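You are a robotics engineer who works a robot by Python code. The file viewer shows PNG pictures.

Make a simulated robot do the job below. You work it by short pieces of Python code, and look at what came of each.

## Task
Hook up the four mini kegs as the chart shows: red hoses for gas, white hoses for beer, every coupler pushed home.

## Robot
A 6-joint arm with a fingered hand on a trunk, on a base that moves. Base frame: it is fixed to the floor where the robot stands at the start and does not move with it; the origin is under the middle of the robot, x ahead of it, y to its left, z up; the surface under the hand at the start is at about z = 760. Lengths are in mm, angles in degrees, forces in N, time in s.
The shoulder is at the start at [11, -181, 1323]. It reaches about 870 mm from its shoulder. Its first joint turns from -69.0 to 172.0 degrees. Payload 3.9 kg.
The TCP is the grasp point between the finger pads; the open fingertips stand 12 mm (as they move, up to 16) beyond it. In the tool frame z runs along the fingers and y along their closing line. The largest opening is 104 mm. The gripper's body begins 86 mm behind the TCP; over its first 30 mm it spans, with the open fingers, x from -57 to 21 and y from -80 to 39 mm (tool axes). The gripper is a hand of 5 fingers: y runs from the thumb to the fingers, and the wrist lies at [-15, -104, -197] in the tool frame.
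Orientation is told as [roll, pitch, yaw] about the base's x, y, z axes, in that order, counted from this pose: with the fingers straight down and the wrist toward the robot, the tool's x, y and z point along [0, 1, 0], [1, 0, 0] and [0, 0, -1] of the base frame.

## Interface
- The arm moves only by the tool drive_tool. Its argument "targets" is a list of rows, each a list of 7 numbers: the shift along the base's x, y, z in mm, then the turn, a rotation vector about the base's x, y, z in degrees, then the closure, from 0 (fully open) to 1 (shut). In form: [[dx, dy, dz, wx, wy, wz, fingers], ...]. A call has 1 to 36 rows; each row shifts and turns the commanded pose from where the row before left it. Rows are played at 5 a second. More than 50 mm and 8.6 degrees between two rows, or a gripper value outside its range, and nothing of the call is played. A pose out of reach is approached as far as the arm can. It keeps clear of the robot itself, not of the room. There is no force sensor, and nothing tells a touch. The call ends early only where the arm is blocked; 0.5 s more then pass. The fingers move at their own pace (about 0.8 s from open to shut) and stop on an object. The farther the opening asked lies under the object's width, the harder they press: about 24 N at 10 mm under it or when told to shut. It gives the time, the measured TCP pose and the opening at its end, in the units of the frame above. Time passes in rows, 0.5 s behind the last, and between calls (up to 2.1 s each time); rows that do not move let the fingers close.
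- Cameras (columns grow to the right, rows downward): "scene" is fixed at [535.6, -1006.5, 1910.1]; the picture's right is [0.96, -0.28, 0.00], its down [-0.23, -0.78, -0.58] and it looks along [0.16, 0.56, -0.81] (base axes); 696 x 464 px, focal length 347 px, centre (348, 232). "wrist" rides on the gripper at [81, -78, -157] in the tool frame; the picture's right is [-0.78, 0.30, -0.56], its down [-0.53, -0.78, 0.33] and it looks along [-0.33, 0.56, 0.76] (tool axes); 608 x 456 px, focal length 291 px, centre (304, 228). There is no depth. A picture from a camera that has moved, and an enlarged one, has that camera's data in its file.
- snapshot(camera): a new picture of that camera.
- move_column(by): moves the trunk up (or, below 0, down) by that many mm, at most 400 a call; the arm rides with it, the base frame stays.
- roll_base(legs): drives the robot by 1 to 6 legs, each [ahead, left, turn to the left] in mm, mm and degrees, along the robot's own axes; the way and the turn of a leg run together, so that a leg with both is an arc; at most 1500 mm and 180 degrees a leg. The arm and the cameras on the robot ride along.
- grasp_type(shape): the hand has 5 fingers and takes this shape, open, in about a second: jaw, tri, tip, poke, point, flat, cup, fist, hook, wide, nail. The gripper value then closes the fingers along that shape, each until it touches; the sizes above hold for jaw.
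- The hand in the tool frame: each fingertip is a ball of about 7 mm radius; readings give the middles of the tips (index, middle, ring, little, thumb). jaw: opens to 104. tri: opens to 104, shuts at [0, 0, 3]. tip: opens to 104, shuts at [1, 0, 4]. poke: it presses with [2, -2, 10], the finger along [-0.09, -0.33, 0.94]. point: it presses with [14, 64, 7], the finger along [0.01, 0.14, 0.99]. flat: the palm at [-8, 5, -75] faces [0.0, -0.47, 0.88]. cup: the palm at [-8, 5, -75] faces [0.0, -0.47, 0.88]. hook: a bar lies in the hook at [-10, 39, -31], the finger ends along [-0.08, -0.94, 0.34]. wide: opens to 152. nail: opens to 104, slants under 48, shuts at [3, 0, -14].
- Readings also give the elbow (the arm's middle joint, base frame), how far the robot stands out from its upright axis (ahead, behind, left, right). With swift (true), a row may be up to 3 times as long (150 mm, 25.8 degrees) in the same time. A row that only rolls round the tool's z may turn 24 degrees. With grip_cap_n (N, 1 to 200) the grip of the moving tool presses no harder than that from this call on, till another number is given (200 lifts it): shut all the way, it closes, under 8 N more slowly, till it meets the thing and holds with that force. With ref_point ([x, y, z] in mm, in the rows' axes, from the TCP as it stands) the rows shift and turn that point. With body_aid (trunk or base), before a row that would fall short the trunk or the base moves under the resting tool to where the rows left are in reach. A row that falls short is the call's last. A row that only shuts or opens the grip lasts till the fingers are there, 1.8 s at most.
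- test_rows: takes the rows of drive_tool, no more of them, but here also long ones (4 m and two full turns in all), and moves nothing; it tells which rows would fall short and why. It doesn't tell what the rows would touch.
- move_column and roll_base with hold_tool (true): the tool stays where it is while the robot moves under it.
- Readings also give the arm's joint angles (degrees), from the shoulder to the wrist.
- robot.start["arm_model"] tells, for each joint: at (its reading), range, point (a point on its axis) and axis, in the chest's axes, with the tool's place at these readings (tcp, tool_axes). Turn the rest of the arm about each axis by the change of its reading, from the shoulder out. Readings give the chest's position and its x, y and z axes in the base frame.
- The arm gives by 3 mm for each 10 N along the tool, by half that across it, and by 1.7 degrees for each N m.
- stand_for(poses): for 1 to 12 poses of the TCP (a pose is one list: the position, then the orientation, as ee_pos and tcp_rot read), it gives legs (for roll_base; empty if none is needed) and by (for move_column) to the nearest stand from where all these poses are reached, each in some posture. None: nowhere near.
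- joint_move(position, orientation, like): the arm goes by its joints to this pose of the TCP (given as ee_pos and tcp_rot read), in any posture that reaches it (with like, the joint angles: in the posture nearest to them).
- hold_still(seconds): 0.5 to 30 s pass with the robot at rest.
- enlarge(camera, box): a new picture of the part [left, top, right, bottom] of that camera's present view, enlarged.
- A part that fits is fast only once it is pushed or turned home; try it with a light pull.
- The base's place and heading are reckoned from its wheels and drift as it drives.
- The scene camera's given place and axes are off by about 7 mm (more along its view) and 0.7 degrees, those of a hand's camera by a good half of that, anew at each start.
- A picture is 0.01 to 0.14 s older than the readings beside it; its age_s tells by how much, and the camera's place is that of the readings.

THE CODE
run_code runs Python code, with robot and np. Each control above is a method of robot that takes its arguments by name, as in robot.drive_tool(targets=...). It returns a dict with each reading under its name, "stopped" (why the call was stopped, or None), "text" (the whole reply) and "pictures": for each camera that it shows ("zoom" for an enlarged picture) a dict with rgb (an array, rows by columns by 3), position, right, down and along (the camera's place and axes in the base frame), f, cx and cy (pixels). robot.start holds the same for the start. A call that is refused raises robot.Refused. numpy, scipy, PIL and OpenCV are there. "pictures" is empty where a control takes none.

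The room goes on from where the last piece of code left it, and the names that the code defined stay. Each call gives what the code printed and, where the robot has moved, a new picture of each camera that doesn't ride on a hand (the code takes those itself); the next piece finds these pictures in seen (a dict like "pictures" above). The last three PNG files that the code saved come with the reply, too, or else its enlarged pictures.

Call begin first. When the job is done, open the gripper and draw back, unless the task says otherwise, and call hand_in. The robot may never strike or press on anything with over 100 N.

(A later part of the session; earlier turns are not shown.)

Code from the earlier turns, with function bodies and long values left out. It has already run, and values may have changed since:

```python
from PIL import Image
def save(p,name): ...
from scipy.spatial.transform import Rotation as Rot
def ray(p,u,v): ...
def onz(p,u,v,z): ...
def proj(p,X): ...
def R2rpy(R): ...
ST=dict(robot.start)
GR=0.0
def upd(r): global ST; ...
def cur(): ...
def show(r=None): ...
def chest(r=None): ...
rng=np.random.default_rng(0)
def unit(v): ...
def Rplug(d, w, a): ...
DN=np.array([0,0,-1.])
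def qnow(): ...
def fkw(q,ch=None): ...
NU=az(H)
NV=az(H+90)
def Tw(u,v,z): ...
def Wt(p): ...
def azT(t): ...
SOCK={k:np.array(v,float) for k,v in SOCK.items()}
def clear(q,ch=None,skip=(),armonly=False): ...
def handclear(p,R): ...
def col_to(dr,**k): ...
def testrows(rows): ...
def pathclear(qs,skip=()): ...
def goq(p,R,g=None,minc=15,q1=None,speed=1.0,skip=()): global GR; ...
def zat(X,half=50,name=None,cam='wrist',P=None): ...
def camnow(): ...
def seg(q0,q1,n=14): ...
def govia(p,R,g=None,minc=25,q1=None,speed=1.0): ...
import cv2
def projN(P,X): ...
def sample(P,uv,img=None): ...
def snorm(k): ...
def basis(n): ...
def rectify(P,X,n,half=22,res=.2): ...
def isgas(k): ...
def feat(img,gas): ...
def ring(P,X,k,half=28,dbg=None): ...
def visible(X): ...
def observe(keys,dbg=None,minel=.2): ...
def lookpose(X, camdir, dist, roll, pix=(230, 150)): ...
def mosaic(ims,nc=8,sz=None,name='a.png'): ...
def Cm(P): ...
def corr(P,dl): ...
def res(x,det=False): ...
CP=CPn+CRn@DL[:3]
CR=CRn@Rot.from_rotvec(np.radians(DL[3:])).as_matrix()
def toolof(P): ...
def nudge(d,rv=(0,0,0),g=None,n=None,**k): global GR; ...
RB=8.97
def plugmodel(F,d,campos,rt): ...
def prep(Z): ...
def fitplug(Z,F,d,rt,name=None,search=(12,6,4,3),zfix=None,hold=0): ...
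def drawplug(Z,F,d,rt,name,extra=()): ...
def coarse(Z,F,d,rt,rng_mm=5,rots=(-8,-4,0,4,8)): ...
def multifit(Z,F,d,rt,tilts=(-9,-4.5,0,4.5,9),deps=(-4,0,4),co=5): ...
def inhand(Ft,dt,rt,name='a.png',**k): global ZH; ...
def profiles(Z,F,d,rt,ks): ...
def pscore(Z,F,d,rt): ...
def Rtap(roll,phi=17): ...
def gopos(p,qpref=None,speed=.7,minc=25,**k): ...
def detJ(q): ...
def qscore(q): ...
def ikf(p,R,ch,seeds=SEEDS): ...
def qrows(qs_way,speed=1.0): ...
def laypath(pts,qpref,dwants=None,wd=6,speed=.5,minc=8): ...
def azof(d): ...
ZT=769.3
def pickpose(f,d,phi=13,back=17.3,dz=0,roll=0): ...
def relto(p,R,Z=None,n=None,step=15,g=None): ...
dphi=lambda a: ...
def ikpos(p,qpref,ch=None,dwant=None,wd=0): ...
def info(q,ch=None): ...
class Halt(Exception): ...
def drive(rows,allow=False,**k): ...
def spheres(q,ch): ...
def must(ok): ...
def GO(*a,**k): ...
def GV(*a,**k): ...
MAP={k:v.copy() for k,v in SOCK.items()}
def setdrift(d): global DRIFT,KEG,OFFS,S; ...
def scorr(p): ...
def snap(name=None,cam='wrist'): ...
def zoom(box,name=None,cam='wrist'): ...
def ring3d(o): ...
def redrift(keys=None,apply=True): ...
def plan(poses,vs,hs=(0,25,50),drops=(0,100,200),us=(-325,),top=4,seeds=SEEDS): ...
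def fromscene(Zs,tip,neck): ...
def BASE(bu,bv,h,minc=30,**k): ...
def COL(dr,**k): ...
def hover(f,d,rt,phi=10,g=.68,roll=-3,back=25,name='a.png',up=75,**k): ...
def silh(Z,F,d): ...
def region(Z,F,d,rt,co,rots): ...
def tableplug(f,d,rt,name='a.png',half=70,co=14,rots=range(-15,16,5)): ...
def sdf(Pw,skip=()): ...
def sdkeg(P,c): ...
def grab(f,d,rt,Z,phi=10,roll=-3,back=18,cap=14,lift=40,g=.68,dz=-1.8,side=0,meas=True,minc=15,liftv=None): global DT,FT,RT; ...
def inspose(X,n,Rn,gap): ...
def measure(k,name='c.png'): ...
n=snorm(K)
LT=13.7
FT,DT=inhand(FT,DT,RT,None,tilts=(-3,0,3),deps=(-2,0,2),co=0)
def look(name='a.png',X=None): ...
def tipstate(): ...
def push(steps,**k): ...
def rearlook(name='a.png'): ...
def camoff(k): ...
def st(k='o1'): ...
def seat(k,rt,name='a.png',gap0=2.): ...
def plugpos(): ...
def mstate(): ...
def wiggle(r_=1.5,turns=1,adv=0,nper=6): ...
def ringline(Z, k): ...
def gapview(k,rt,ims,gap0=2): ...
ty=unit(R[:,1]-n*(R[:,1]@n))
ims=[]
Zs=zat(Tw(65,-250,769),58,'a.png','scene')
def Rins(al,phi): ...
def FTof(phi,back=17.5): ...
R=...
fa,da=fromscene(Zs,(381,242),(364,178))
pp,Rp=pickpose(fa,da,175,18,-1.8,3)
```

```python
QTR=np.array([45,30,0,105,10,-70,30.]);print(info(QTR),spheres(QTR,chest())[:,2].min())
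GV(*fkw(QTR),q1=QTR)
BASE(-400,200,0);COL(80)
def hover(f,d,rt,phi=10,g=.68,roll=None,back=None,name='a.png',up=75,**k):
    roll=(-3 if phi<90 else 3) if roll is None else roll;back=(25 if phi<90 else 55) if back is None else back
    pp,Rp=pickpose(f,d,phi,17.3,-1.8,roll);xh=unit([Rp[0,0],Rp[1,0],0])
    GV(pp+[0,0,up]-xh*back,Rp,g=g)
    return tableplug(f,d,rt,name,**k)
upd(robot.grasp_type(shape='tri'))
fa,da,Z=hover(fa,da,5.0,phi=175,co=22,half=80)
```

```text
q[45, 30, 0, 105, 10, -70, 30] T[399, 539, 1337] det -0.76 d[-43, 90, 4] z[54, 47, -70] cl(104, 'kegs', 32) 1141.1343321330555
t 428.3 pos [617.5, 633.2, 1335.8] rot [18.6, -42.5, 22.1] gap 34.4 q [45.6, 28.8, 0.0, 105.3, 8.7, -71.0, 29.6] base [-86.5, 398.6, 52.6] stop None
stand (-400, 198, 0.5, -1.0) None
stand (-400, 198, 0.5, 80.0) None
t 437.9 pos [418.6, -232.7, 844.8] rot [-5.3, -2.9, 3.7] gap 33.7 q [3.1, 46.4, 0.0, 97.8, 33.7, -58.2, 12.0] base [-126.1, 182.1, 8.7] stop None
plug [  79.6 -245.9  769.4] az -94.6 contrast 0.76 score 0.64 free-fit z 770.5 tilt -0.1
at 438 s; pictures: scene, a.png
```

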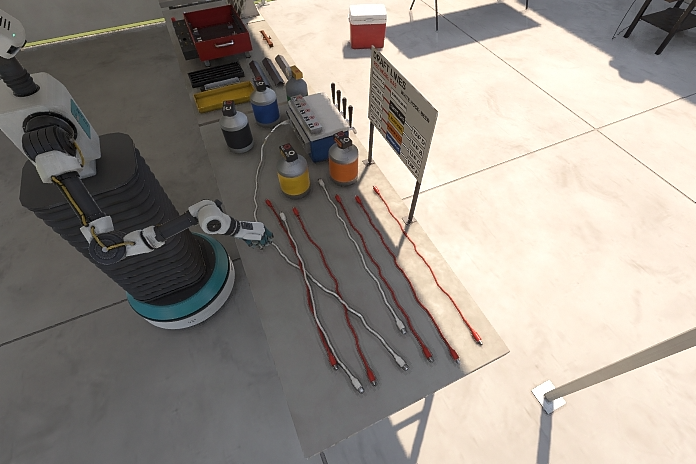

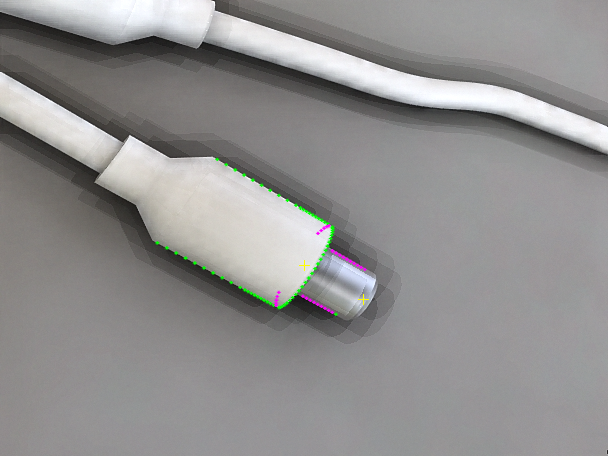

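```python
for nm,a_,b_ in [('rear',(214.5,157),(150,238)),('neck',(170,158),(135,203)),('neckend',(131,135),(95,183)),('front',(332,228),(279,307))]:
    m=onz(Z,(a_[0]+b_[0])/2,(a_[1]+b_[1])/2,ZT);o,d1=ray(Z,*a_);o,d2=ray(Z,*b_)
    print(nm,round(float((m-fa)@da),1),round(float(np.linalg.norm(m-o)*np.linalg.norm(d1-d2)),2))
ZL=Z;FL=(fa.copy(),da.copy())
grab(fa,da,5.0,Z,phi=175,roll=3,g=.71,meas=False,back=18.5)
Z=rearlook('b.png');W=snap('c.png')
```

```text
rear -26.1 17.96
neck -32.1 9.79
neckend -39.8 10.17
front 0.4 17.48
err [0.4 1.4 2.3]
gap 11.9 [[8.8, 13.3, 4.0], [-9.3, 13.4, 3.7]] [-0.2, -14.2, 3.4]
gap 12.3
px/mm 9.23
at 446 s; pictures: scene, a.png, b.png, c.png
```

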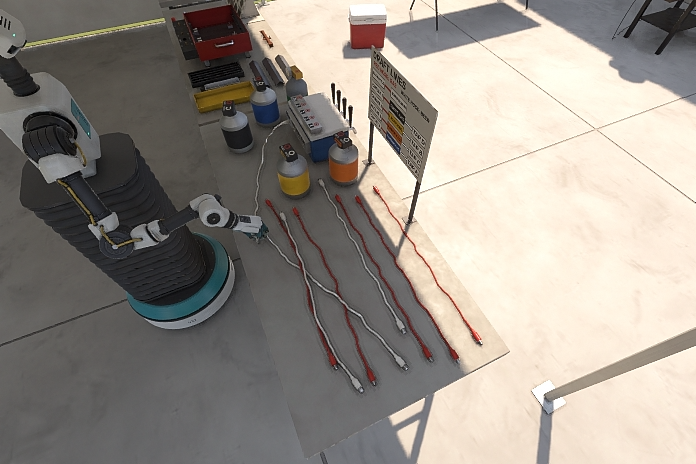

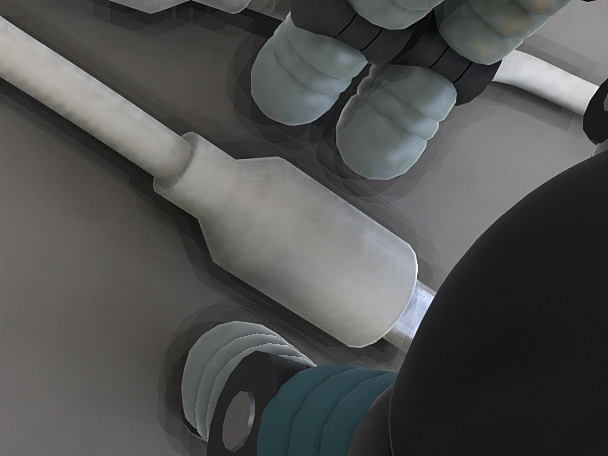

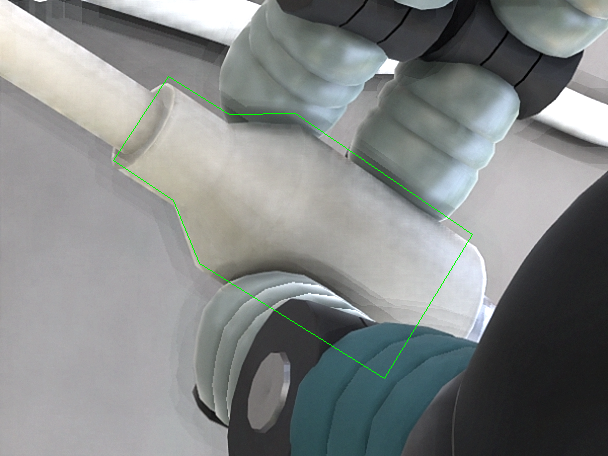

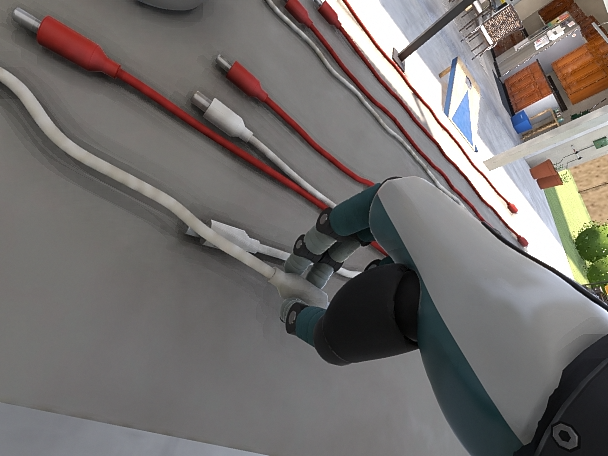

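```python
LB=26.2;SN=32.2;SE=40.0;RN=5.0;MODE='F'
_plugF=plugmodel
def plugmodelR(F,d,campos,rt,full=False):
    v=campos-F;vp=v-d*(v@d);Dp=np.linalg.norm(vp);e1=vp/Dp;e2=np.cross(d,e1);P=[];T=[]
    up=np.sign(e2@cur()[1][:,1])
    for sg in (1,-1):
        top=full or sg==up
        for r_,ss in ((RB,np.linspace(-25,-1.5,20) if top else np.linspace(-25.8,-24,3)),(RN,np.linspace(-SN-1,-SE+1,9))):
            c=r_/Dp;P.append(F+ss[:,None]*d+r_*(c*e1+sg*np.sqrt(1-c*c)*e2));T.append(np.tile(d,(len(ss),1)))
        k=(RB-RN)/(SN-LB);ap=-LB-RB/k;c=np.clip(k*((campos-F)@d-ap)/Dp,-.9,.9);o=c*e1+sg*np.sqrt(1-c*c)*e2
        ss=np.linspace(-LB-.7,-SN+1.3,8);P.append(F+ss[:,None]*d+(k*(ss-ap))[:,None]*o);T.append(np.tile(unit(d+k*o),(8,1)))
    for r_,s_,aa in ((RN,-SE,np.radians(np.r_[np.linspace(-85,85,16),110,125,-110,-125])),(RB,0,np.radians(np.linspace(-80 if full else 0,80,14))*up)):
        P.append(F+s_*d+r_*(np.cos(aa)[:,None]*e1+np.sin(aa)[:,None]*e2));T.append(-np.sin(aa)[:,None]*e1+np.cos(aa)[:,None]*e2)
    return np.vstack(P),np.vstack(T)
def plugmodel(F,d,campos,rt): return _plugF(F,d,campos,rt) if MODE=='F' else plugmodelR(F,d,campos,rt,MODE=='RF')
def profiles(Z,F,d,rt,ks):
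    pts,tan=plugmodel(F,d,Z['position'],rt);uv=projN(Z,pts);t=projN(Z,pts+tan*.1)-uv;t/=np.linalg.norm(t,axis=1)[:,None];nr=np.stack([-t[:,1],t[:,0]],1)
    pr=np.mean([sample(Z,uv[:,None]+ks[None,:,None]*nr[:,None]+t[:,None]*j,prep(Z)) for j in (-2,0,2)],0)
    g=np.linalg.norm(np.gradient(pr,axis=1),axis=2)
    if MODE=='F' and unit(Z['position']-F)@d<0.015: g[-10:]=0
    return uv,nr,g
def pscore(Z,F,d,rt):
    ks=np.arange(-4,4.01,.5);uv,nr,g=profiles(Z,F,d,rt,ks);c=g[:,7:10].mean(1)
    sc=np.clip((c-.5*np.minimum(g[:,:3].mean(1),g[:,-3:].mean(1)))/.012,0,1)*np.clip(c/(g[:,4:-4].max(1)+1e-6),0,1)**2
    if MODE=='F' and unit(Z['position']-F)@d<0.015: sc[-10:]=.3
    return sc
_cur=cur;_curc=[None,None]
def cur():
    if _curc[0] is not ST: _curc[0]=ST;_curc[1]=_cur()
    return _curc[1][0].copy(),_curc[1][1].copy()
def inhand(Ft,dt,rt,name='a.png',mode=None,**k):
    global ZH,MODE
    MODE=mode or ('F' if dt[0]>0 else 'R')
    try:
        p,R=cur();ZH=Z=zat(p+R@(Ft-(dt*20 if MODE!='F' else 0)),50);p,R=toolof(Z)
        if MODE!='F': k.setdefault('tilts',(-4,0,4));k.setdefault('deps',(-2.5,0,2.5));k.setdefault('co',3)
        out=multifit(Z,p+R@Ft,R@dt,rt,**k);F,d,q=out[0];drawplug(Z,F,d,rt,name)
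    finally: MODE='F'
    Ft,dt=R.T@(F-p),R.T@d;pc=np.array([0,0,3.5]);ft=np.array(ST['fingertips'])
    print('inhand F',Ft,'phi',round(np.degrees(np.arctan2(dt[2],dt[0]))%360,1),'yaw',round(np.degrees(np.arcsin(dt[1])),1),'score',round(q,2),'axis@pinch',Ft-dt*((Ft-pc)@dt),'back',round((Ft-pc)@dt,1),'tips y',round((ft[0,1]+ft[1,1])/4+ft[4,1]/2,1),'gap',ST['finger_gap'],'| alt',[(round(o[2],2),round(float((o[0]-F)@Z['along']),1),round(float(np.degrees(np.arccos(min(1,o[1]@d)))),1)) for o in out[1:4]])
    return Ft,dt
MODE='RF';F,d,q=fitplug(ZL,*FL,5.0,'b.png',search=(4,3));MODE='F';print(F-FL[0],d*100,FL[1]*100,q)
FT,DT=inhand(FT+[0,0,1],DT,5.0)
```

```text
[-0.  -0.1  0.1] [  5.8 -99.8   1.3] [  6.1 -99.8   0. ] 0.7689113020896912
inhand F [-19.1  -0.    6. ] phi 178.2 yaw -1.9 score 0.68 axis@pinch [0.  0.6 5.4] back 19.2 tips y -0.4 gap 12.3 | alt [(0.68, -0.0, 0.0), (0.68, -0.0, 0.0), (0.68, -0.0, 0.0)]
at 446 s; pictures: b.png, a.png
```

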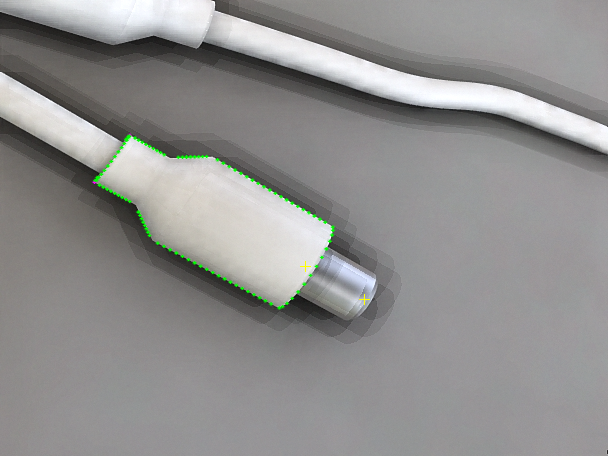

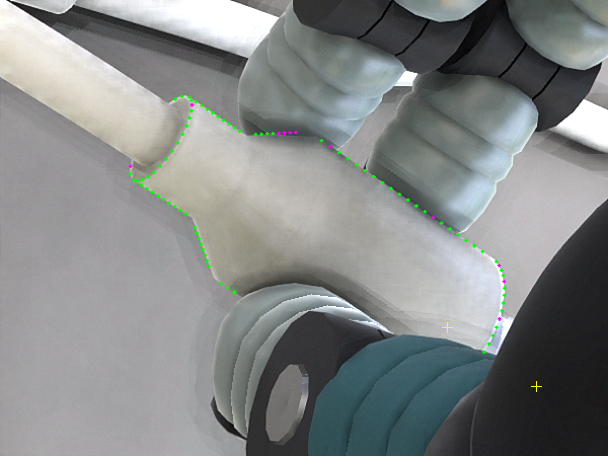

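```python
def anchor(k): return SOCK[k]+snorm(k)*40
def slack(k,p=None): return round(float(np.linalg.norm((cur()[0] if p is None else p)-anchor(k))))
nudge([0,0,30]+NV*20,grip_cap_n=8)
K='pB';n=snorm(K);Rn=Rins(0,178)
ph,Rh=inspose(SOCK[K],n,Rn,130);pi_,Ri=inspose(SOCK[K],n,Rn,-13)
print(handclear(pi_,Ri))
SL=[[20,20,0,90,-40,-60,140]]
o=plan([(pi_,Ri),(ph,Rh)],range(700,1050,50),hs=(0,12,25),drops=(100,170),seeds=SL,top=5)
```

```text
[(11, 'kegp', 10), (66, 'kegs', 5), (142, 'bottle', 8)]
   (17.9, 18, (41, 'left', 9), (-325, 800, 12, 170), [[20, 19, 99, -53, -56, 150], [37, 20, 108, -40, -69, 126]])
   (15.0, 15, (35, 'left', 9), (-325, 1000, 0, 170), [[30, 29, 78, -41, -34, 153], [43, 31, 89, -20, -50, 127]])
   (14.2, 14, (48, 'table', 9), (-325, 700, 25, 170), [[13, 23, 107, -57, -71, 154], [32, 25, 115, -46, -82, 129]])
   (12.2, 12, (57, 'left', 9), (-325, 850, 12, 170), [[17, 29, 98, -46, -55, 156], [33, 32, 108, -31, -69, 133]])
   (9.3, 19, (24, 'left', 9), (-325, 950, 0, 170), [[29, 23, 84, -44, -38, 149], [43, 24, 94, -26, -54, 124]])
at 447 s; pictures: scene
```

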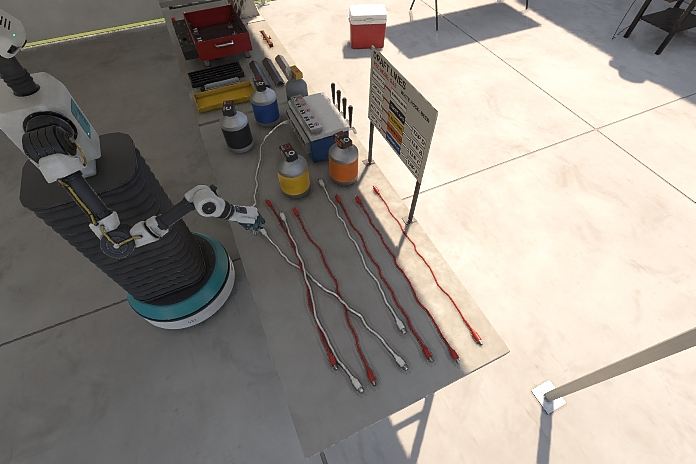

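```python
GO(cur()[0]+[0,0,60]+NV*30+NU*15)
q=ikpos(Tw(170,-90,1120),[35,35,0,100,0,-70,60]);print(info(q),slack('A',fkw(q)[0]))
GV(*fkw(q),q1=q,speed=.7)
BASE(-335,380,0);print(Wt(cur()[0]),slack('A'))
q=ikf(Tw(310,120,1170),Rh,chest(),SL);print(None if q is None else info(q))
q2=ikpos(Tw(310,120,1170),[45,30,0,95,-20,-65,110]);print(info(q2))
zoom([150,60,380,260],'a.png','scene')
```

```text
t 447.8 pos [416.7, -120.4, 898.4] rot [-5.1, -3.0, 3.7] gap 11.6 q [11.0, 29.7, 0.0, 111.6, 18.4, -79.9, 12.8] base [-126.1, 182.1, 8.7] stop None
q[22, 16, 0, 124, 0, -70, 60] T[170, -90, 1120] det -0.52 d[-28, -65, -71] z[72, 31, -62] cl(213, 'kegl', 9) 559
t 451.4 pos [480.1, -22.6, 1120.3] rot [47.3, -23.4, -38.5] gap 12.4 q [23.0, 14.6, 0.0, 123.9, -0.8, -70.9, 58.8] base [-126.1, 182.1, 8.7] stop None
stand (-337, 382, 0.5, 81.0) None
[ 236.4   97.1 1120.4] 401
q[32, -9, 0, 95, -62, -49, 128] T[310, 120, 1170] det -0.87 d[0, 0, -100] z[100, 0, -3] cl(92, 'kegs', 26)
q[32, 12, 0, 111, 7, -64, 107] T[310, 120, 1170] det -0.78 d[-20, 24, -95] z[82, 57, -7] cl(139, 'kegl', 6)
at 454 s; pictures: scene, a.png
```

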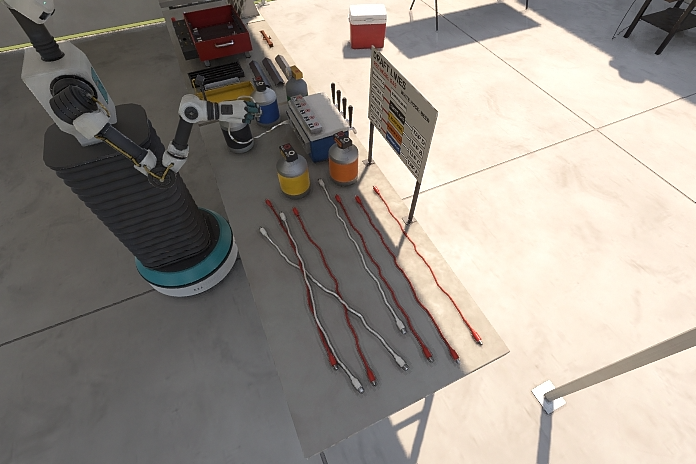

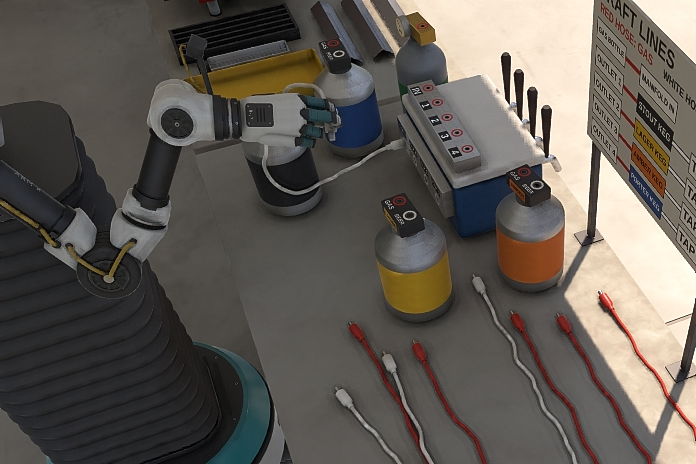

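```python
GV(*fkw(q2),q1=q2,speed=.7)
BASE(-332,680,0);print(Wt(cur()[0]),slack('A'))
W=snap('a.png')
BASE(-330,800,12,hold_tool=True);COL(170,hold_tool=True);show();print(Wt(cur()[0]),clear(qnow()))
W=snap('b.png')
```

```text
t 457.0 pos [589.4, 204.0, 1168.4] rot [85.9, 16.2, -48.3] gap 11.2 q [32.6, 11.0, 0.0, 111.3, 5.9, -64.6, 106.5] base [-90.0, 372.6, 8.7] stop None
stand (-325, 678, 0.7, 81.0) None
[ 317.3  415.  1168.4] 339
stand (-336, 805, 8.7, 81.0) None
stand (-336, 805, 8.7, 112.0) None
t 465.8 pos [550.8, 497.7, 1170.3] rot [86.0, 16.2, -48.3] gap 11.9 q [4.5, 75.6, 0.0, 108.7, 19.8, -34.2, 159.2] base [-148.7, 792.3, 16.9] stop None
[ 315.1  414.6 1170.3] (132, 'kegs', 29)
at 466 s; pictures: scene, a.png, b.png
```

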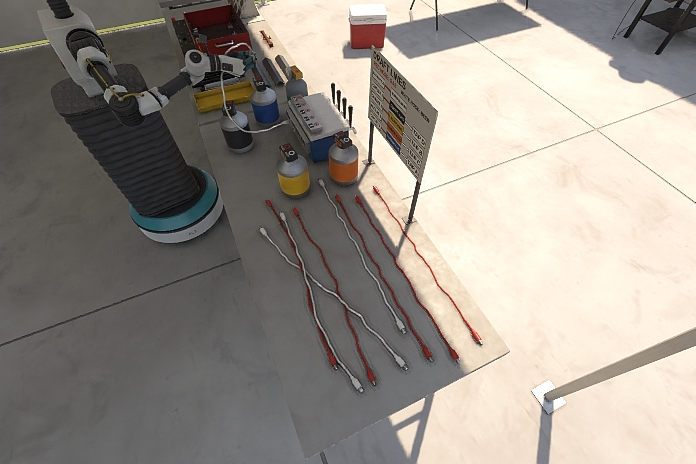

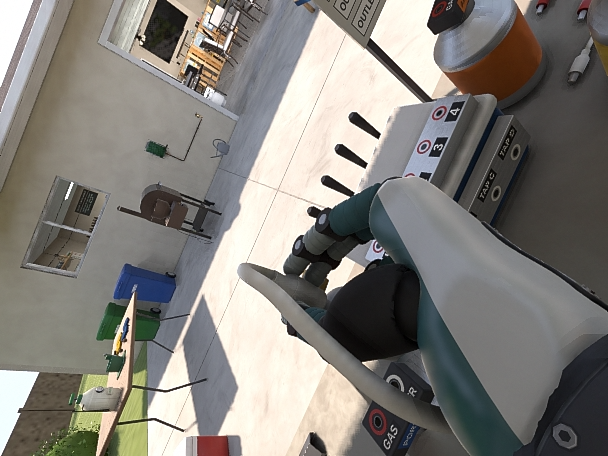

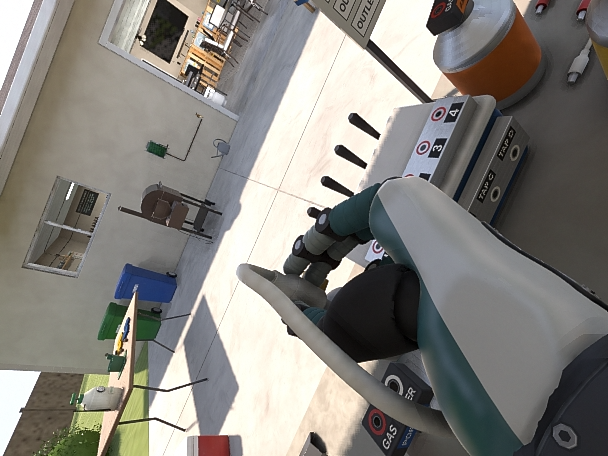

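```python
print(detJ(qnow()))
ph2=ph+[0,0,10];q=ikf(ph2,Rh,chest(),SL);print(info(q))
GV(ph2,Rh,q1=q,speed=.6);COL(170,hold_tool=True);show()
W=snap('a.png');zoom([170,30,310,150],'b.png','scene');print(proj(W,SOCK['pB']))
```

```text
-0.047925586363555664
q[33, 12, 0, 98, -47, -58, 131] T[342, 486, 1159] det -0.89 d[0, 0, -100] z[100, 0, -3] cl(98, 'left', 32)
t 468.3 pos [568.9, 573.9, 1159.3] rot [88.1, -1.8, -81.8] gap 11.9 q [33.6, 12.0, 0.0, 97.7, -47.6, -58.3, 130.9] base [-148.7, 792.4, 16.9] stop None
stand (-336, 805, 8.7, 170.0) None
t 470.1 pos [568.9, 573.8, 1160.6] rot [88.1, -1.8, -81.8] gap 12.2 q [42.9, 12.1, 0.0, 102.7, -42.5, -65.3, 120.9] base [-148.7, 792.3, 16.9] stop None
[455.8 390.8]
at 470 s; pictures: scene, a.png, b.png
```

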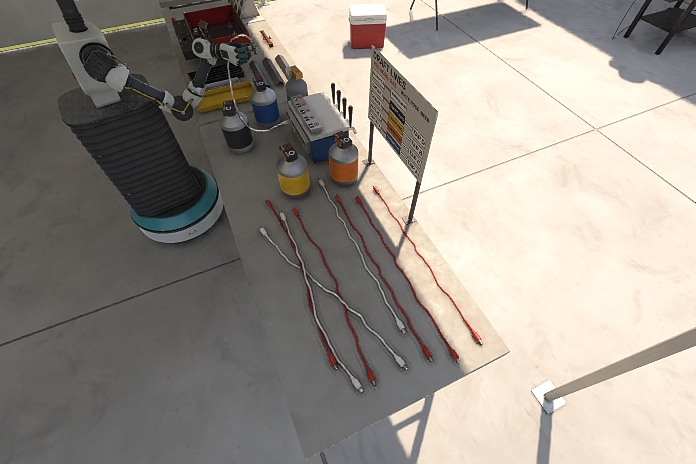

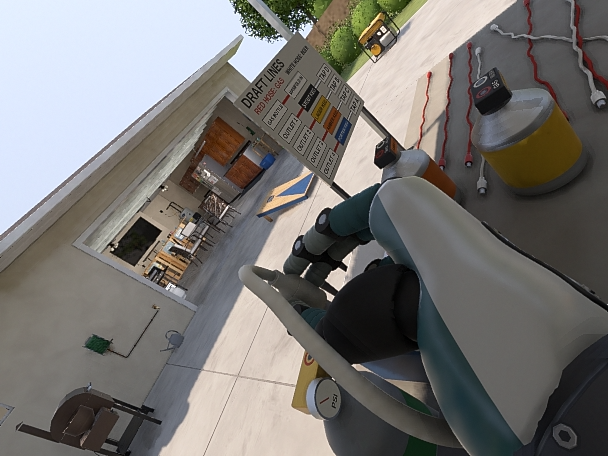

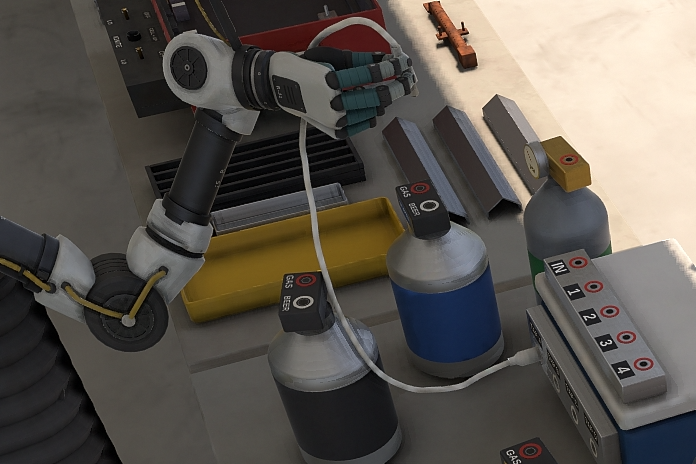

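```python
HPOLY=np.array([[235,255],[280,235],[320,195],[385,165],[430,170],[620,290],[620,470],[400,470],[300,385],[265,330]],np.float32)
def pixof(X,p,R):
    d=(R@CR).T@(X-p-R@CP);return np.array([304+291.2*d[0]/d[2],228+291.2*d[1]/d[2]]),d[2]
def viewspot(k,R,pref,minc=22,N=400):
    X=SOCK[k];nn=snorm(k);out=[]
    for i in range(N*10):
        p=X+rng.uniform([-150,-170,20],[80,170,190]);uv,dep=pixof(X,p,R)
        if dep<100 or not(35<uv[0]<573 and 35<uv[1]<421): continue
        if cv2.pointPolygonTest(HPOLY,(float(uv[0]),float(uv[1])),True)>-25: continue
        if unit(p+R@CP-X)@nn<.3: continue
        if min(d[0] for d in sdf((p+R@(FT+DT*LT))[None]).values())<20: continue
        out.append((np.linalg.norm(p-pref)+.2*dep,p))
    out.sort(key=lambda o:o[0])
    for c,p in out[:60]:
        q=ikf(p,R,chest(),[qnow()])
        if q is not None and qscore(q)>4 and clear(q)[0]>minc: return p
pv=viewspot('pB',Rh,SOCK['pB']+[0,0,70]);print(Wt(pv)-Wt(SOCK['pB']),pixof(SOCK['pB'],pv,Rh))
GO(np.array([pv[0],pv[1],max(pv[2]+40,1100)]),Rh,step=25);GO(pv,Rh,step=25)
W=snap('a.png');X,o=measure('pB')
```

```text
[-100.3  -54.    90.1] (array([292.5, 411.7]), np.float64(258.21369947726254))
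t 471.5 pos [480.7, 506.3, 1114.4] rot [88.1, -1.6, -81.8] gap 12.2 q [18.2, 35.0, 0.0, 123.1, -31.5, -73.9, 137.7] base [-148.7, 792.3, 16.9] stop None
t 472.7 pos [479.8, 504.3, 1077.3] rot [88.2, -2.4, -81.9] gap 11.4 q [11.9, 34.5, 0.0, 120.7, -36.5, -69.0, 144.1] base [-148.7, 792.3, 16.9] stop None
socket pB [554.2 568.  995.4] vs map [-18.5  -4.8   9.3] inl 0.21 elev 35
at 473 s; pictures: scene, a.png, c.png
```

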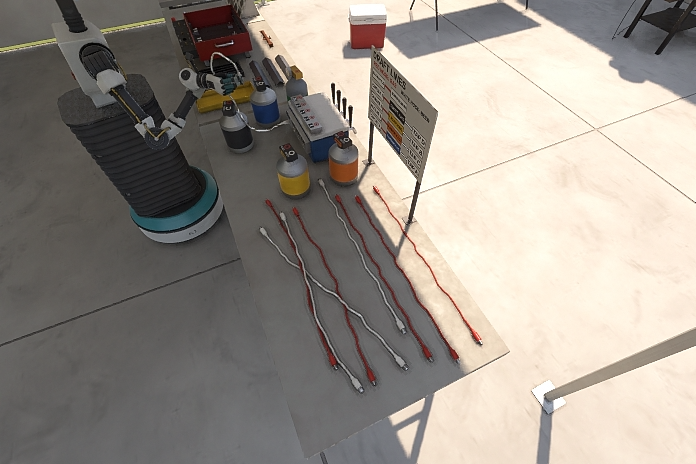

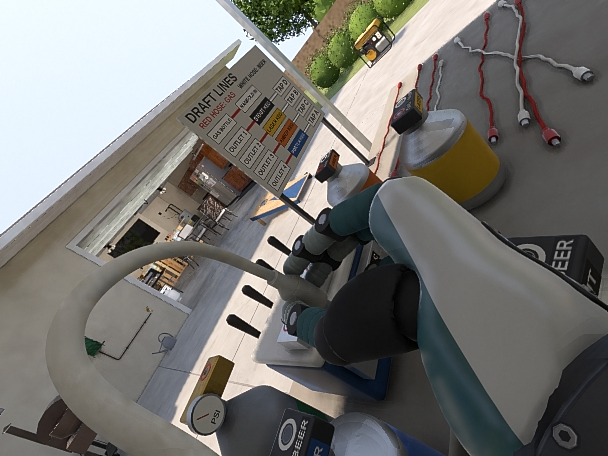

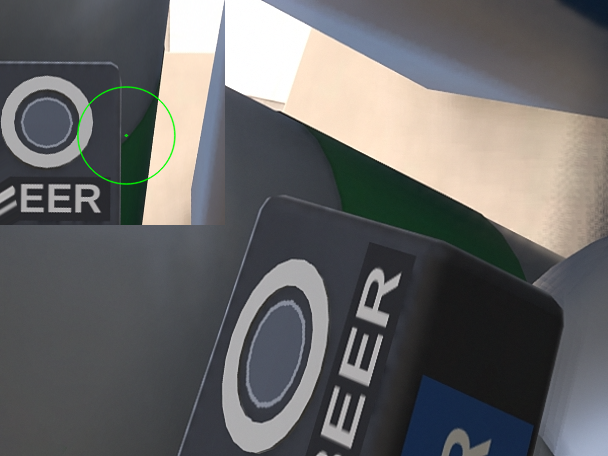

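```python
def measure(k,name='c.png',half=44,upd_drift=True,mininl=.7):
    dbg=[];Z=zat(SOCK[k],50);o=ring(Z,SOCK[k],k,half=half)
    if o is not None: o=ring(Z,o['X'],k,dbg=dbg)
    if o is None: save(Z,name or 'c.png');raise Halt('no ring')
    X=ring3d(o);el=np.degrees(np.arcsin(unit(Z['position']-X)@snorm(k)))
    oo,d=ray(Z,*o['uv']);Xz=oo+d*(MAP[k][2]-oo[2])/d[2]
    print('socket',k,X,'vs map',X-SOCK[k],'z-based',Xz-SOCK[k],'inl',round(o['inl'],2),'elev',round(el))
    if name:
        im=np.asarray(Z['rgb']).astype(np.uint8).copy();im[:225,:225]=dbg[0][:225,:225];Image.fromarray(im).save(name)
    if o['inl']<mininl: raise Halt('poor ring fit')
    if upd_drift: d=X-MAP[k];d[2]=0;setdrift(d)
    return X,o
X,o=measure('pB');FT,DT=inhand(FT,DT,RT,'b.png')
```

```text
socket pB [568.1 588.7 986. ] vs map [-4.6 15.9 -0. ] z-based [-4.6 15.9  0. ] inl 1.0 elev 35
inhand F [-20.8   1.2   6.5] phi 176.1 yaw 2.9 score 0.65 axis@pinch [0.1 0.1 5. ] back 21.0 tips y -0.8 gap 11.4 | alt [(0.65, 0.0, 0.0), (0.61, 0.4, 0.8), (0.6, -0.9, 1.8)]
at 473 s; pictures: c.png, b.png
```

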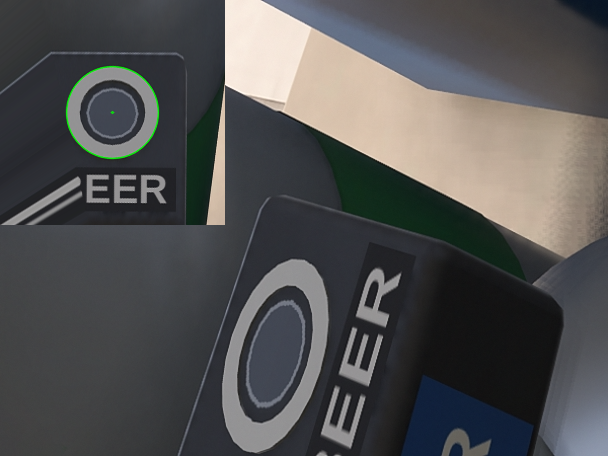

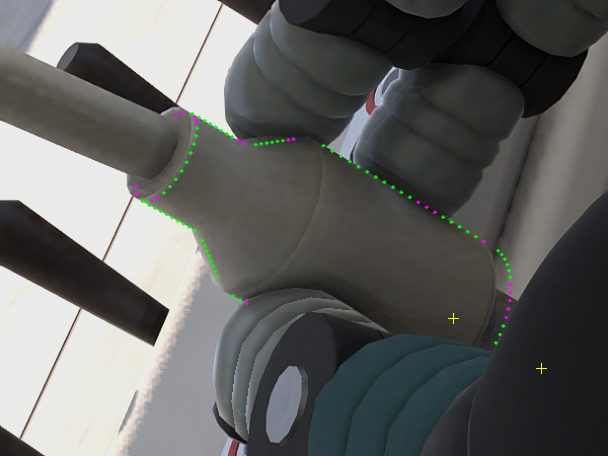

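```python
XX=[]
for i in range(6):
    nudge([0,0,3*(-1)**i]);Z=zat(SOCK['pB'],50);o=ring(Z,SOCK['pB'],'pB');XX.append(ring3d(o));print(XX[-1],toolof(Z)[0],ST['ee_pos'])
print(np.mean(XX,0),np.std(XX,0)*10)
p,R=cur();Z=zat(p+R@(FT-DT*20),50);p,R=toolof(Z);MODE='R'
out=multifit(Z,p+R@(FT-DT*1.3),R@DT,RT,tilts=(-9,-6,-3,0,3,6,9),deps=(-2,1),co=0)
for F,d,q in out[:10]:
    dt=R.T@d;print(R.T@(F-p),round(np.degrees(np.arctan2(dt[2],dt[0]))%360,1),round(np.degrees(np.arcsin(dt[1])),1),round(q,3))
drawplug(Z,*out[0][:2],RT,'b.png');MODE='F'
```

```text
[566.8 588.1 987.8] [ 479.4  504.1 1081.3] [480.3, 504.2, 1079.4]
[569.7 587.7 987. ] [ 482.8  503.9 1078.3] [481.1, 504.2, 1077.0]
[568.1 587.  986.6] [ 481.1  503.6 1080.8] [481.1, 503.9, 1079.5]
[568.3 588.1 986.8] [ 481.7  504.1 1078.2] [480.9, 504.6, 1076.5]
[567.4 589.  986.6] [ 480.5  505.4 1079.9] [480.0, 504.4, 1080.4]
[568.8 589.1 986.5] [ 481.4  505.  1077.4] [480.4, 503.9, 1078.0]
[568.2 588.2 986.9] [9.3 7.2 4.4]
[-19.7   2.    8.3] 173.2 4.3 0.677
[-19.7   2.    8.3] 173.2 4.3 0.675
[-19.5   1.6   7.4] 173.5 4.1 0.612
[-19.6   1.1   6.4] 176.0 2.9 0.601
[-19.2   1.9   8. ] 171.1 5.1 0.592
[-19.2   1.9   8. ] 171.1 5.1 0.591
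[-19.8   0.9   6. ] 178.2 2.0 0.554
[-19.9   1.1   6.3] 177.6 2.2 0.549
[-19.7   0.6   5.3] 178.8 1.6 0.548
[-20.1   2.4   9.1] 168.8 6.1 0.494
at 476 s; pictures: scene, b.png
```

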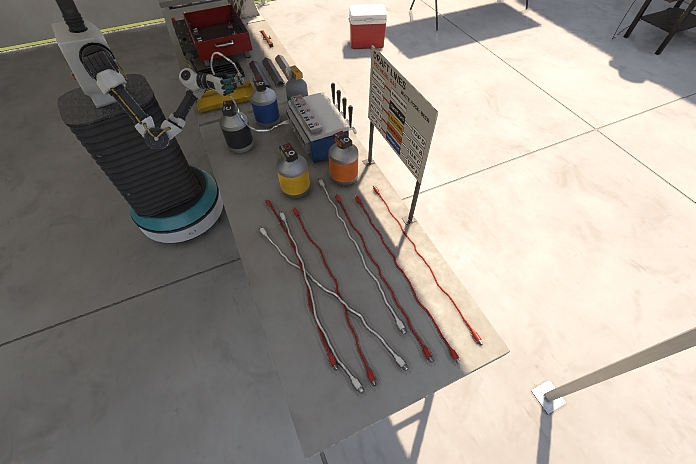

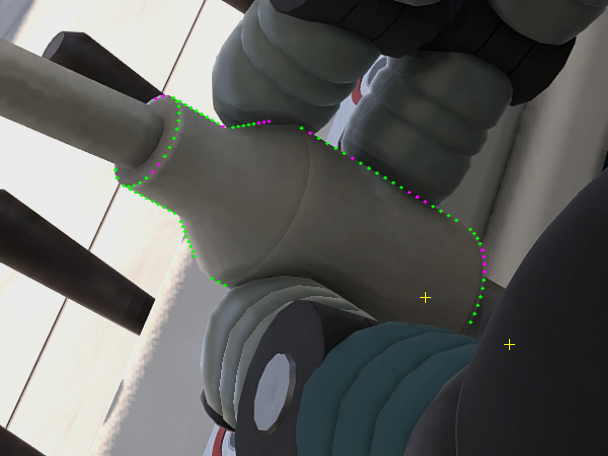

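```python
FT,DT=R.T@(out[0][0]-p),R.T@out[0][1]
XS=np.mean(XX,0);n=snorm('pB')
def avgpose(N=3):
    Ps=[];Rs=[]
    for i in range(N):
        if i: drive([[*map(float,n*2),0,0,0,float(GR)],[*map(float,-n*2),0,0,0,float(GR)]])
        a,b_=toolof(snap());c,d_=cur();Ps.append(.3*a+.7*c);Rs+= [b_,d_]
    return np.mean(Ps,0),Rot.from_matrix(np.array(Rs)).mean().as_matrix()
def fine(p,R,N=3):
    p0,Ra=avgpose(N);d=p-p0;rv=Rot.from_matrix(R@Ra.T).as_rotvec(degrees=True);print('  fine',d,rv);nudge(d,rv,n=max(2,int(np.linalg.norm(d)/6)))
p,R=inspose(XS,n,Rn,25);GO(np.array([p[0],p[1],cur()[0][2]]),R,step=25);GO(p,R,step=15)
p,R=inspose(XS,n,Rn,6);fine(p,R)
Zs=zat(XS,58,None,'scene');u,v=proj(Zs,XS);im=cv2.getRectSubPix(np.asarray(Zs['rgb']).astype(np.float32),(200,150),(float(u),float(v-15)))
Image.fromarray(np.clip(cv2.resize(im,None,fx=4,fy=4,interpolation=cv2.INTER_CUBIC)*1.5,0,255).astype(np.uint8)).save('a.png')
print(proj(Zs,XS+n*6)-[u,v],proj(Zs,XS+n*19.7)-[u,v])
Z=rearlook('b.png');W=snap('c.png')
```

```text
t 477.6 pos [563.1, 587.4, 1077.3] rot [83.2, 4.4, -82.2] gap 10.9 q [35.8, 8.8, 0.0, 102.6, -43.6, -66.8, 126.6] base [-148.7, 792.3, 16.9] stop None
t 479.6 pos [563.5, 587.8, 1046.2] rot [83.2, 4.4, -82.2] gap 10.8 q [31.9, 8.8, 0.0, 101.0, -45.7, -63.3, 131.3] base [-148.7, 792.3, 16.9] stop None
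  fine [ -0.9  -1.5 -19. ] [-0.1 -0.   0.2]
[-1.6 -7. ] [ -5.2 -23.1]
px/mm 8.99
at 483 s; pictures: scene, a.png, b.png, c.png
```

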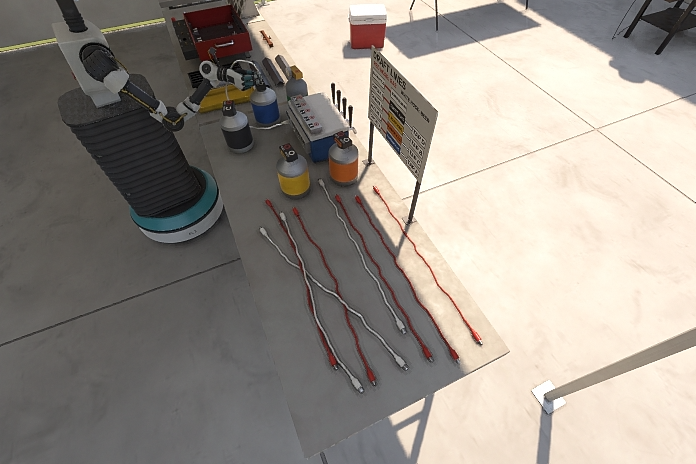

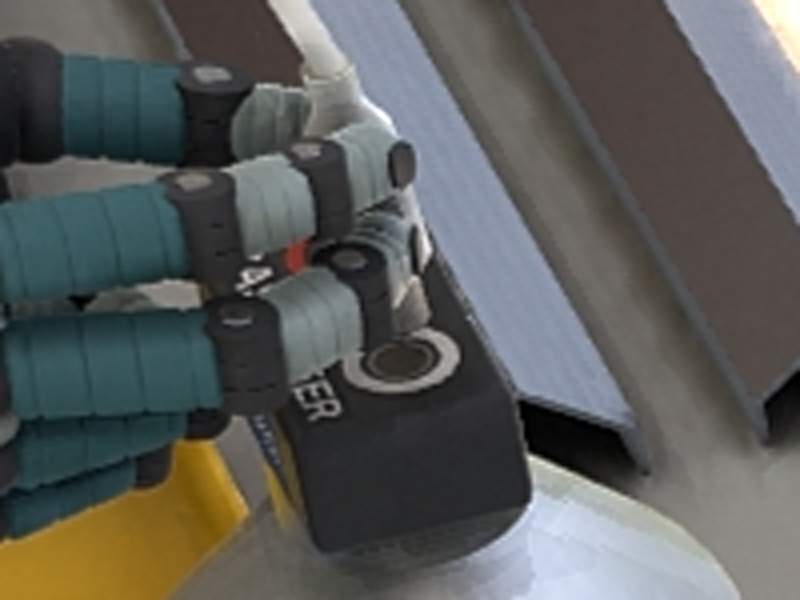

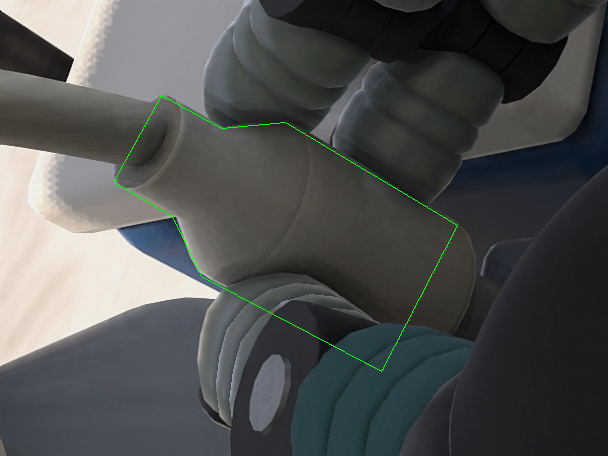

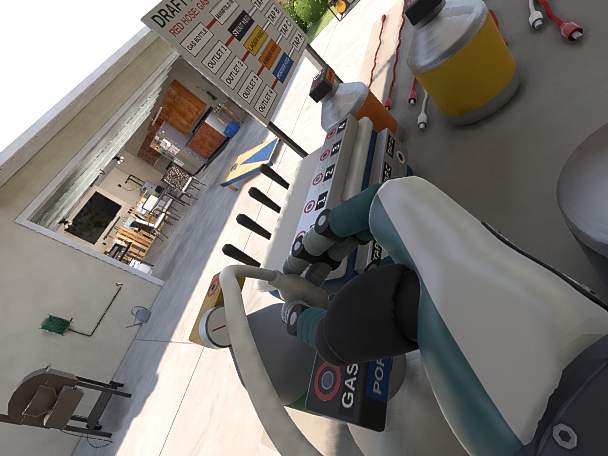

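```python
def adjust(e_tip,e_neck,dirw):
    # shift the estimate along the wrist camera's rays so that it moves by e along world direction dirw
    global FT,DT
    p,R=cur();w=R.T@dirw;T=FT+DT*LT;N=FT-DT*SE
    T=T+(T-CP)*e_tip/((T-CP)@w);N=N+(N-CP)*e_neck/((N-CP)@w);DT=unit(T-N);FT=(T+N)/2+DT*(SE-LT)/2
    print('adj',FT,round(np.degrees(np.arctan2(DT[2],DT[0]))%360,1),round(np.degrees(np.arcsin(DT[1])),1))
def scenelook(name='a.png',ims=None,gap=None):
    Zs=zat(XS,58,None,'scene');u,v=proj(Zs,XS);cx,cy=float(u),float(v-22)
    im=cv2.getRectSubPix(np.asarray(Zs['rgb']).astype(np.float32),(120,130),(cx-.5,cy-.5));im=cv2.resize(im,None,fx=5,fy=5,interpolation=cv2.INTER_CUBIC)
    im=np.ascontiguousarray(np.clip(im*min(2.2,240/np.percentile(im,98)),0,255).astype(np.uint8));raw=im.copy()
    f_=lambda uv:np.round((uv-[cx,cy]+[60,65])*5).astype(np.int32)
    p,R=avgpose(1);F=p+R@FT;d=R@DT;e=unit(np.cross(d,F-Zs['position']))
    cv2.polylines(im,[f_(silh(Zs,F,d)),f_(projN(Zs,np.array([F+e*RT,F+e*RT+d*LT,F-e*RT+d*LT,F-e*RT])))],True,(0,255,0),1,cv2.LINE_AA)
    e1,e2=basis(n);th=np.linspace(0,2*np.pi,40);cv2.polylines(im,[f_(projN(Zs,XS+11.5*(np.cos(th)[:,None]*e1+np.sin(th)[:,None]*e2)))],True,(255,255,0),1,cv2.LINE_AA)
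    Image.fromarray(np.hstack([raw,im])).save(name);print('scene px/mm',round(5*Zs['f']/((XS-Zs['position'])@Zs['along']),1),'tip gap',round(float((F+d*LT-XS)@n),1))
adjust(1.7,-1.4,np.array([1.,0,0]))
p,R=inspose(XS,n,Rn,4);fine(p,R);scenelook()
```

```text
adj [-19.9   2.4   9.1] 170.2 5.6
  fine [ 0.1  0.9 -1.8] [ 0.7  3.2 -0.3]
scene px/mm 6.3 tip gap 3.8
at 485 s; pictures: scene, a.png
```

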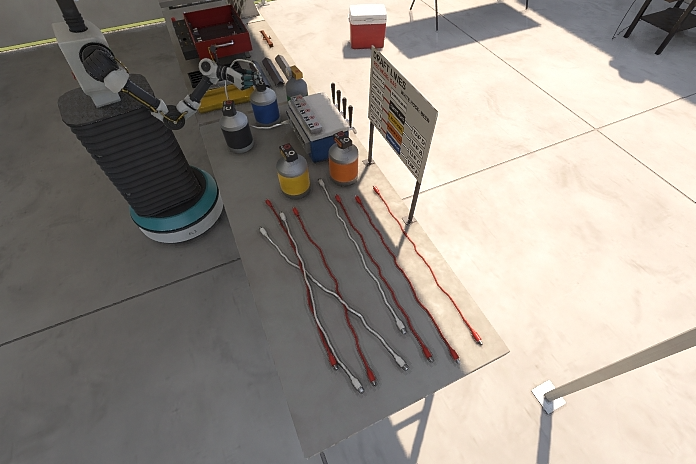

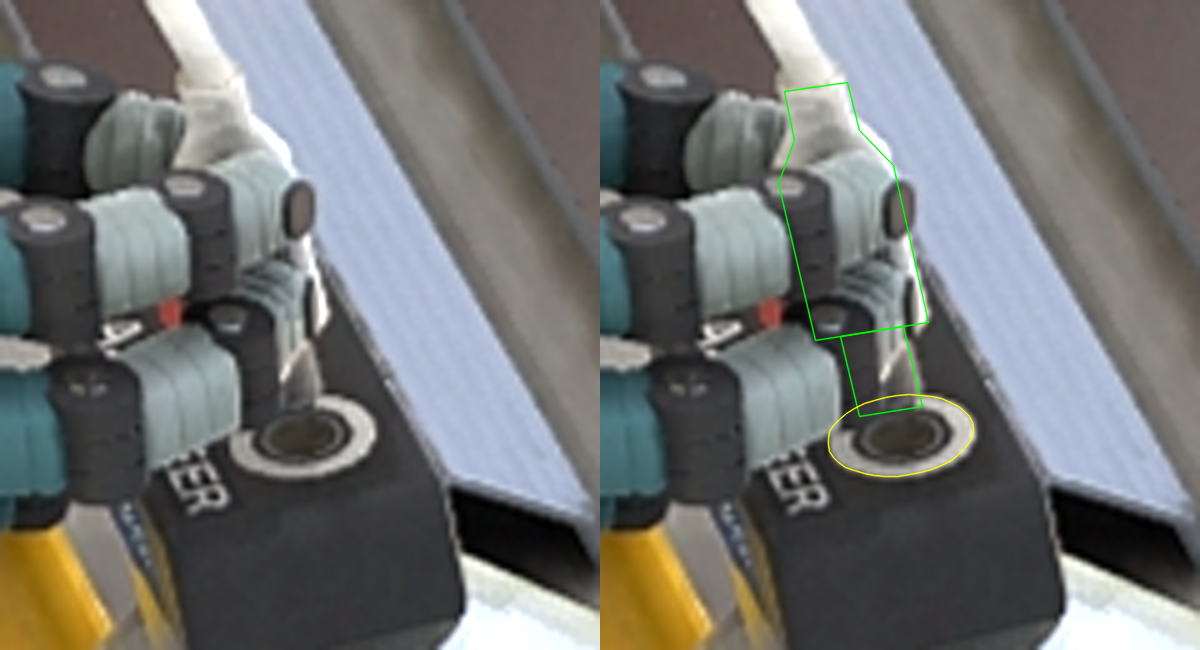

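```python
CMD={}
def begin_push():
    p,R=avgpose(3);CMD['p']=p.copy();CMD['R']=R
def rep(tag=''):
    a,b_=toolof(snap());c,d_=cur();p=.3*a+.7*c;e=p+d_@(FT+DT*LT)-XS;df=p-CMD['p'];ft=np.array(ST['fingertips'])
    print(f'  {tag} tip {e@n:.1f} deficit {df@n:.1f} side',df-n*(df@n),'lat',e-n*(e@n),'gap',ST['finger_gap'],'idx',ft[0],'th',ft[4]);return float(e@n),float(df@n),df-n*(df@n)
def mv(d,nrow=2,**k):
    CMD['p']=CMD['p']+np.array(d,float);nudge(d,n=nrow,**k)
begin_push();rep()
mv(-n*4,grip_cap_n=18);rep()
for i in range(3):
    mv(-n*3);g,df,sd=rep()
    if df>4.5: break
Z=rearlook('b.png');scenelook()
```

```text
tip 4.9 deficit 0.5 side [ 0.4 -0.2  0. ] lat [-0.3 -0.1  0. ] gap 10.8 idx [ 7.3 11.1  4.1] th [ -1.3 -13.9   2.8]
   tip -0.6 deficit -0.9 side [-0.7 -1.2  0. ] lat [-1.4 -1.2  0. ] gap 11.0 idx [ 7.9 11.2  3.5] th [ -1.3 -13.9   2.8]
   tip -1.8 deficit 0.8 side [0.6 0.2 0. ] lat [-0.1  0.2  0. ] gap 10.6 idx [ 8.1 10.3  4.1] th [ -2.1 -12.5   3. ]
   tip -5.0 deficit 0.7 side [0.7 0.4 0. ] lat [0.  0.4 0. ] gap 10.6 idx [ 8.1 10.3  4.1] th [ -2.1 -12.5   3. ]
   tip -6.0 deficit 2.6 side [-0.5 -0.1  0. ] lat [-1.2 -0.1  0. ] gap 10.6 idx [ 8.1 10.3  4.1] th [ -2.1 -12.5   3. ]
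px/mm 8.94
scene px/mm 6.3 tip gap -6.0
at 489 s; pictures: scene, b.png, a.png
```

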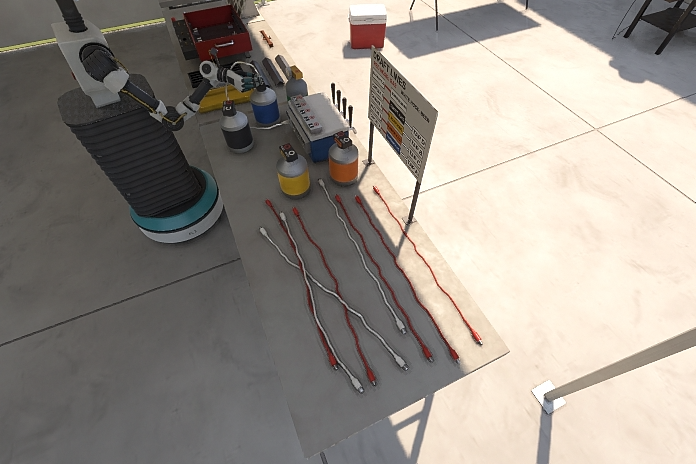

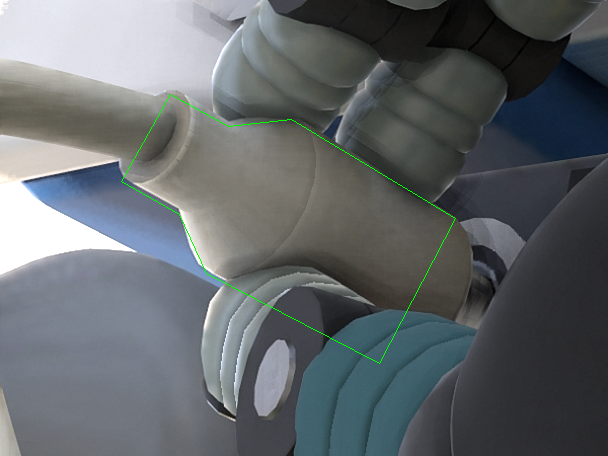

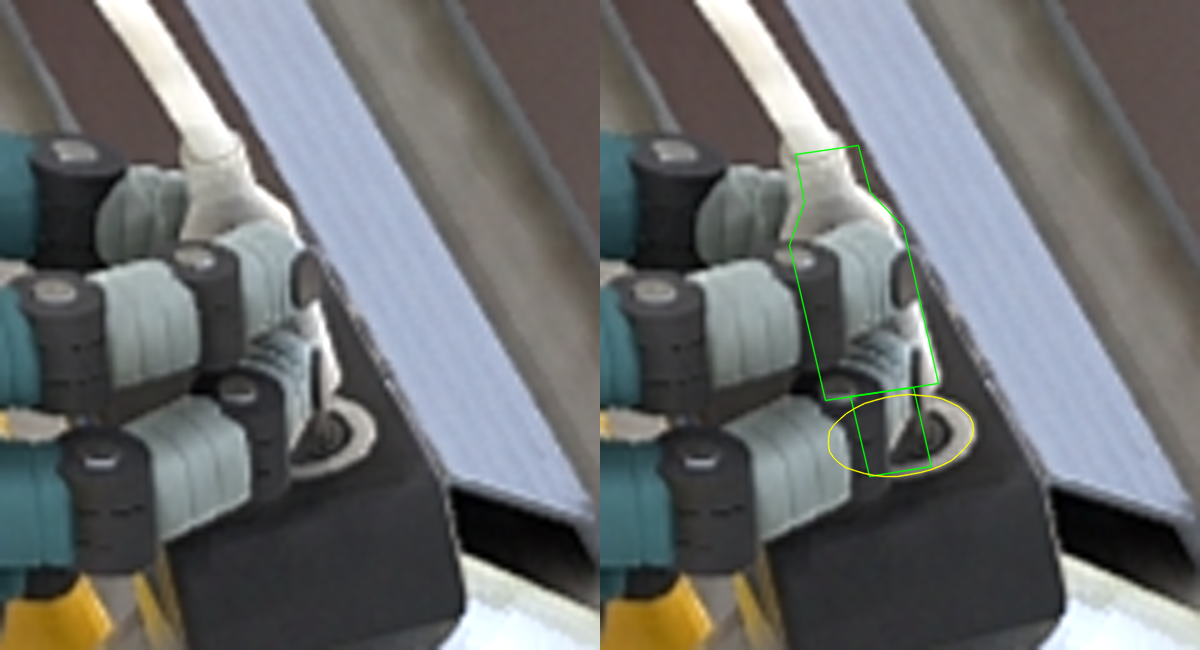

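```python
def wig(r_,turns,adv):
    CMD['p']=CMD['p']-n*adv;wiggle(r_,turns,adv)
for i in range(5):
    wig(1.5,1,3);g,df,sd=rep()
    if df>7 or g<-17: break
Z=rearlook('b.png');scenelook()
```

```text
tip -9.3 deficit 2.3 side [ 1.7 -0.   0. ] lat [ 1.  -0.1  0. ] gap 10.6 idx [ 8.1 10.3  4.1] th [ -2.1 -12.5   3. ]
   tip -11.4 deficit 3.2 side [-0.6 -0.4  0. ] lat [-1.3 -0.4  0. ] gap 10.6 idx [ 8.1 10.3  4.1] th [ -2.1 -12.5   3. ]
   tip -11.6 deficit 6.1 side [0.4 0.8 0. ] lat [-0.2  0.8  0. ] gap 11.0 idx [ 8.1 10.3  4.1] th [ -1.3 -12.8   2.9]
   tip -12.6 deficit 8.0 side [-0.9  0.   0. ] lat [-1.3 -0.   0. ] gap 10.2 idx [ 8.1 10.3  4.1] th [ -1.3 -12.8   2.9]
px/mm 8.94
scene px/mm 6.3 tip gap -12.6
at 496 s; pictures: scene, b.png, a.png
```

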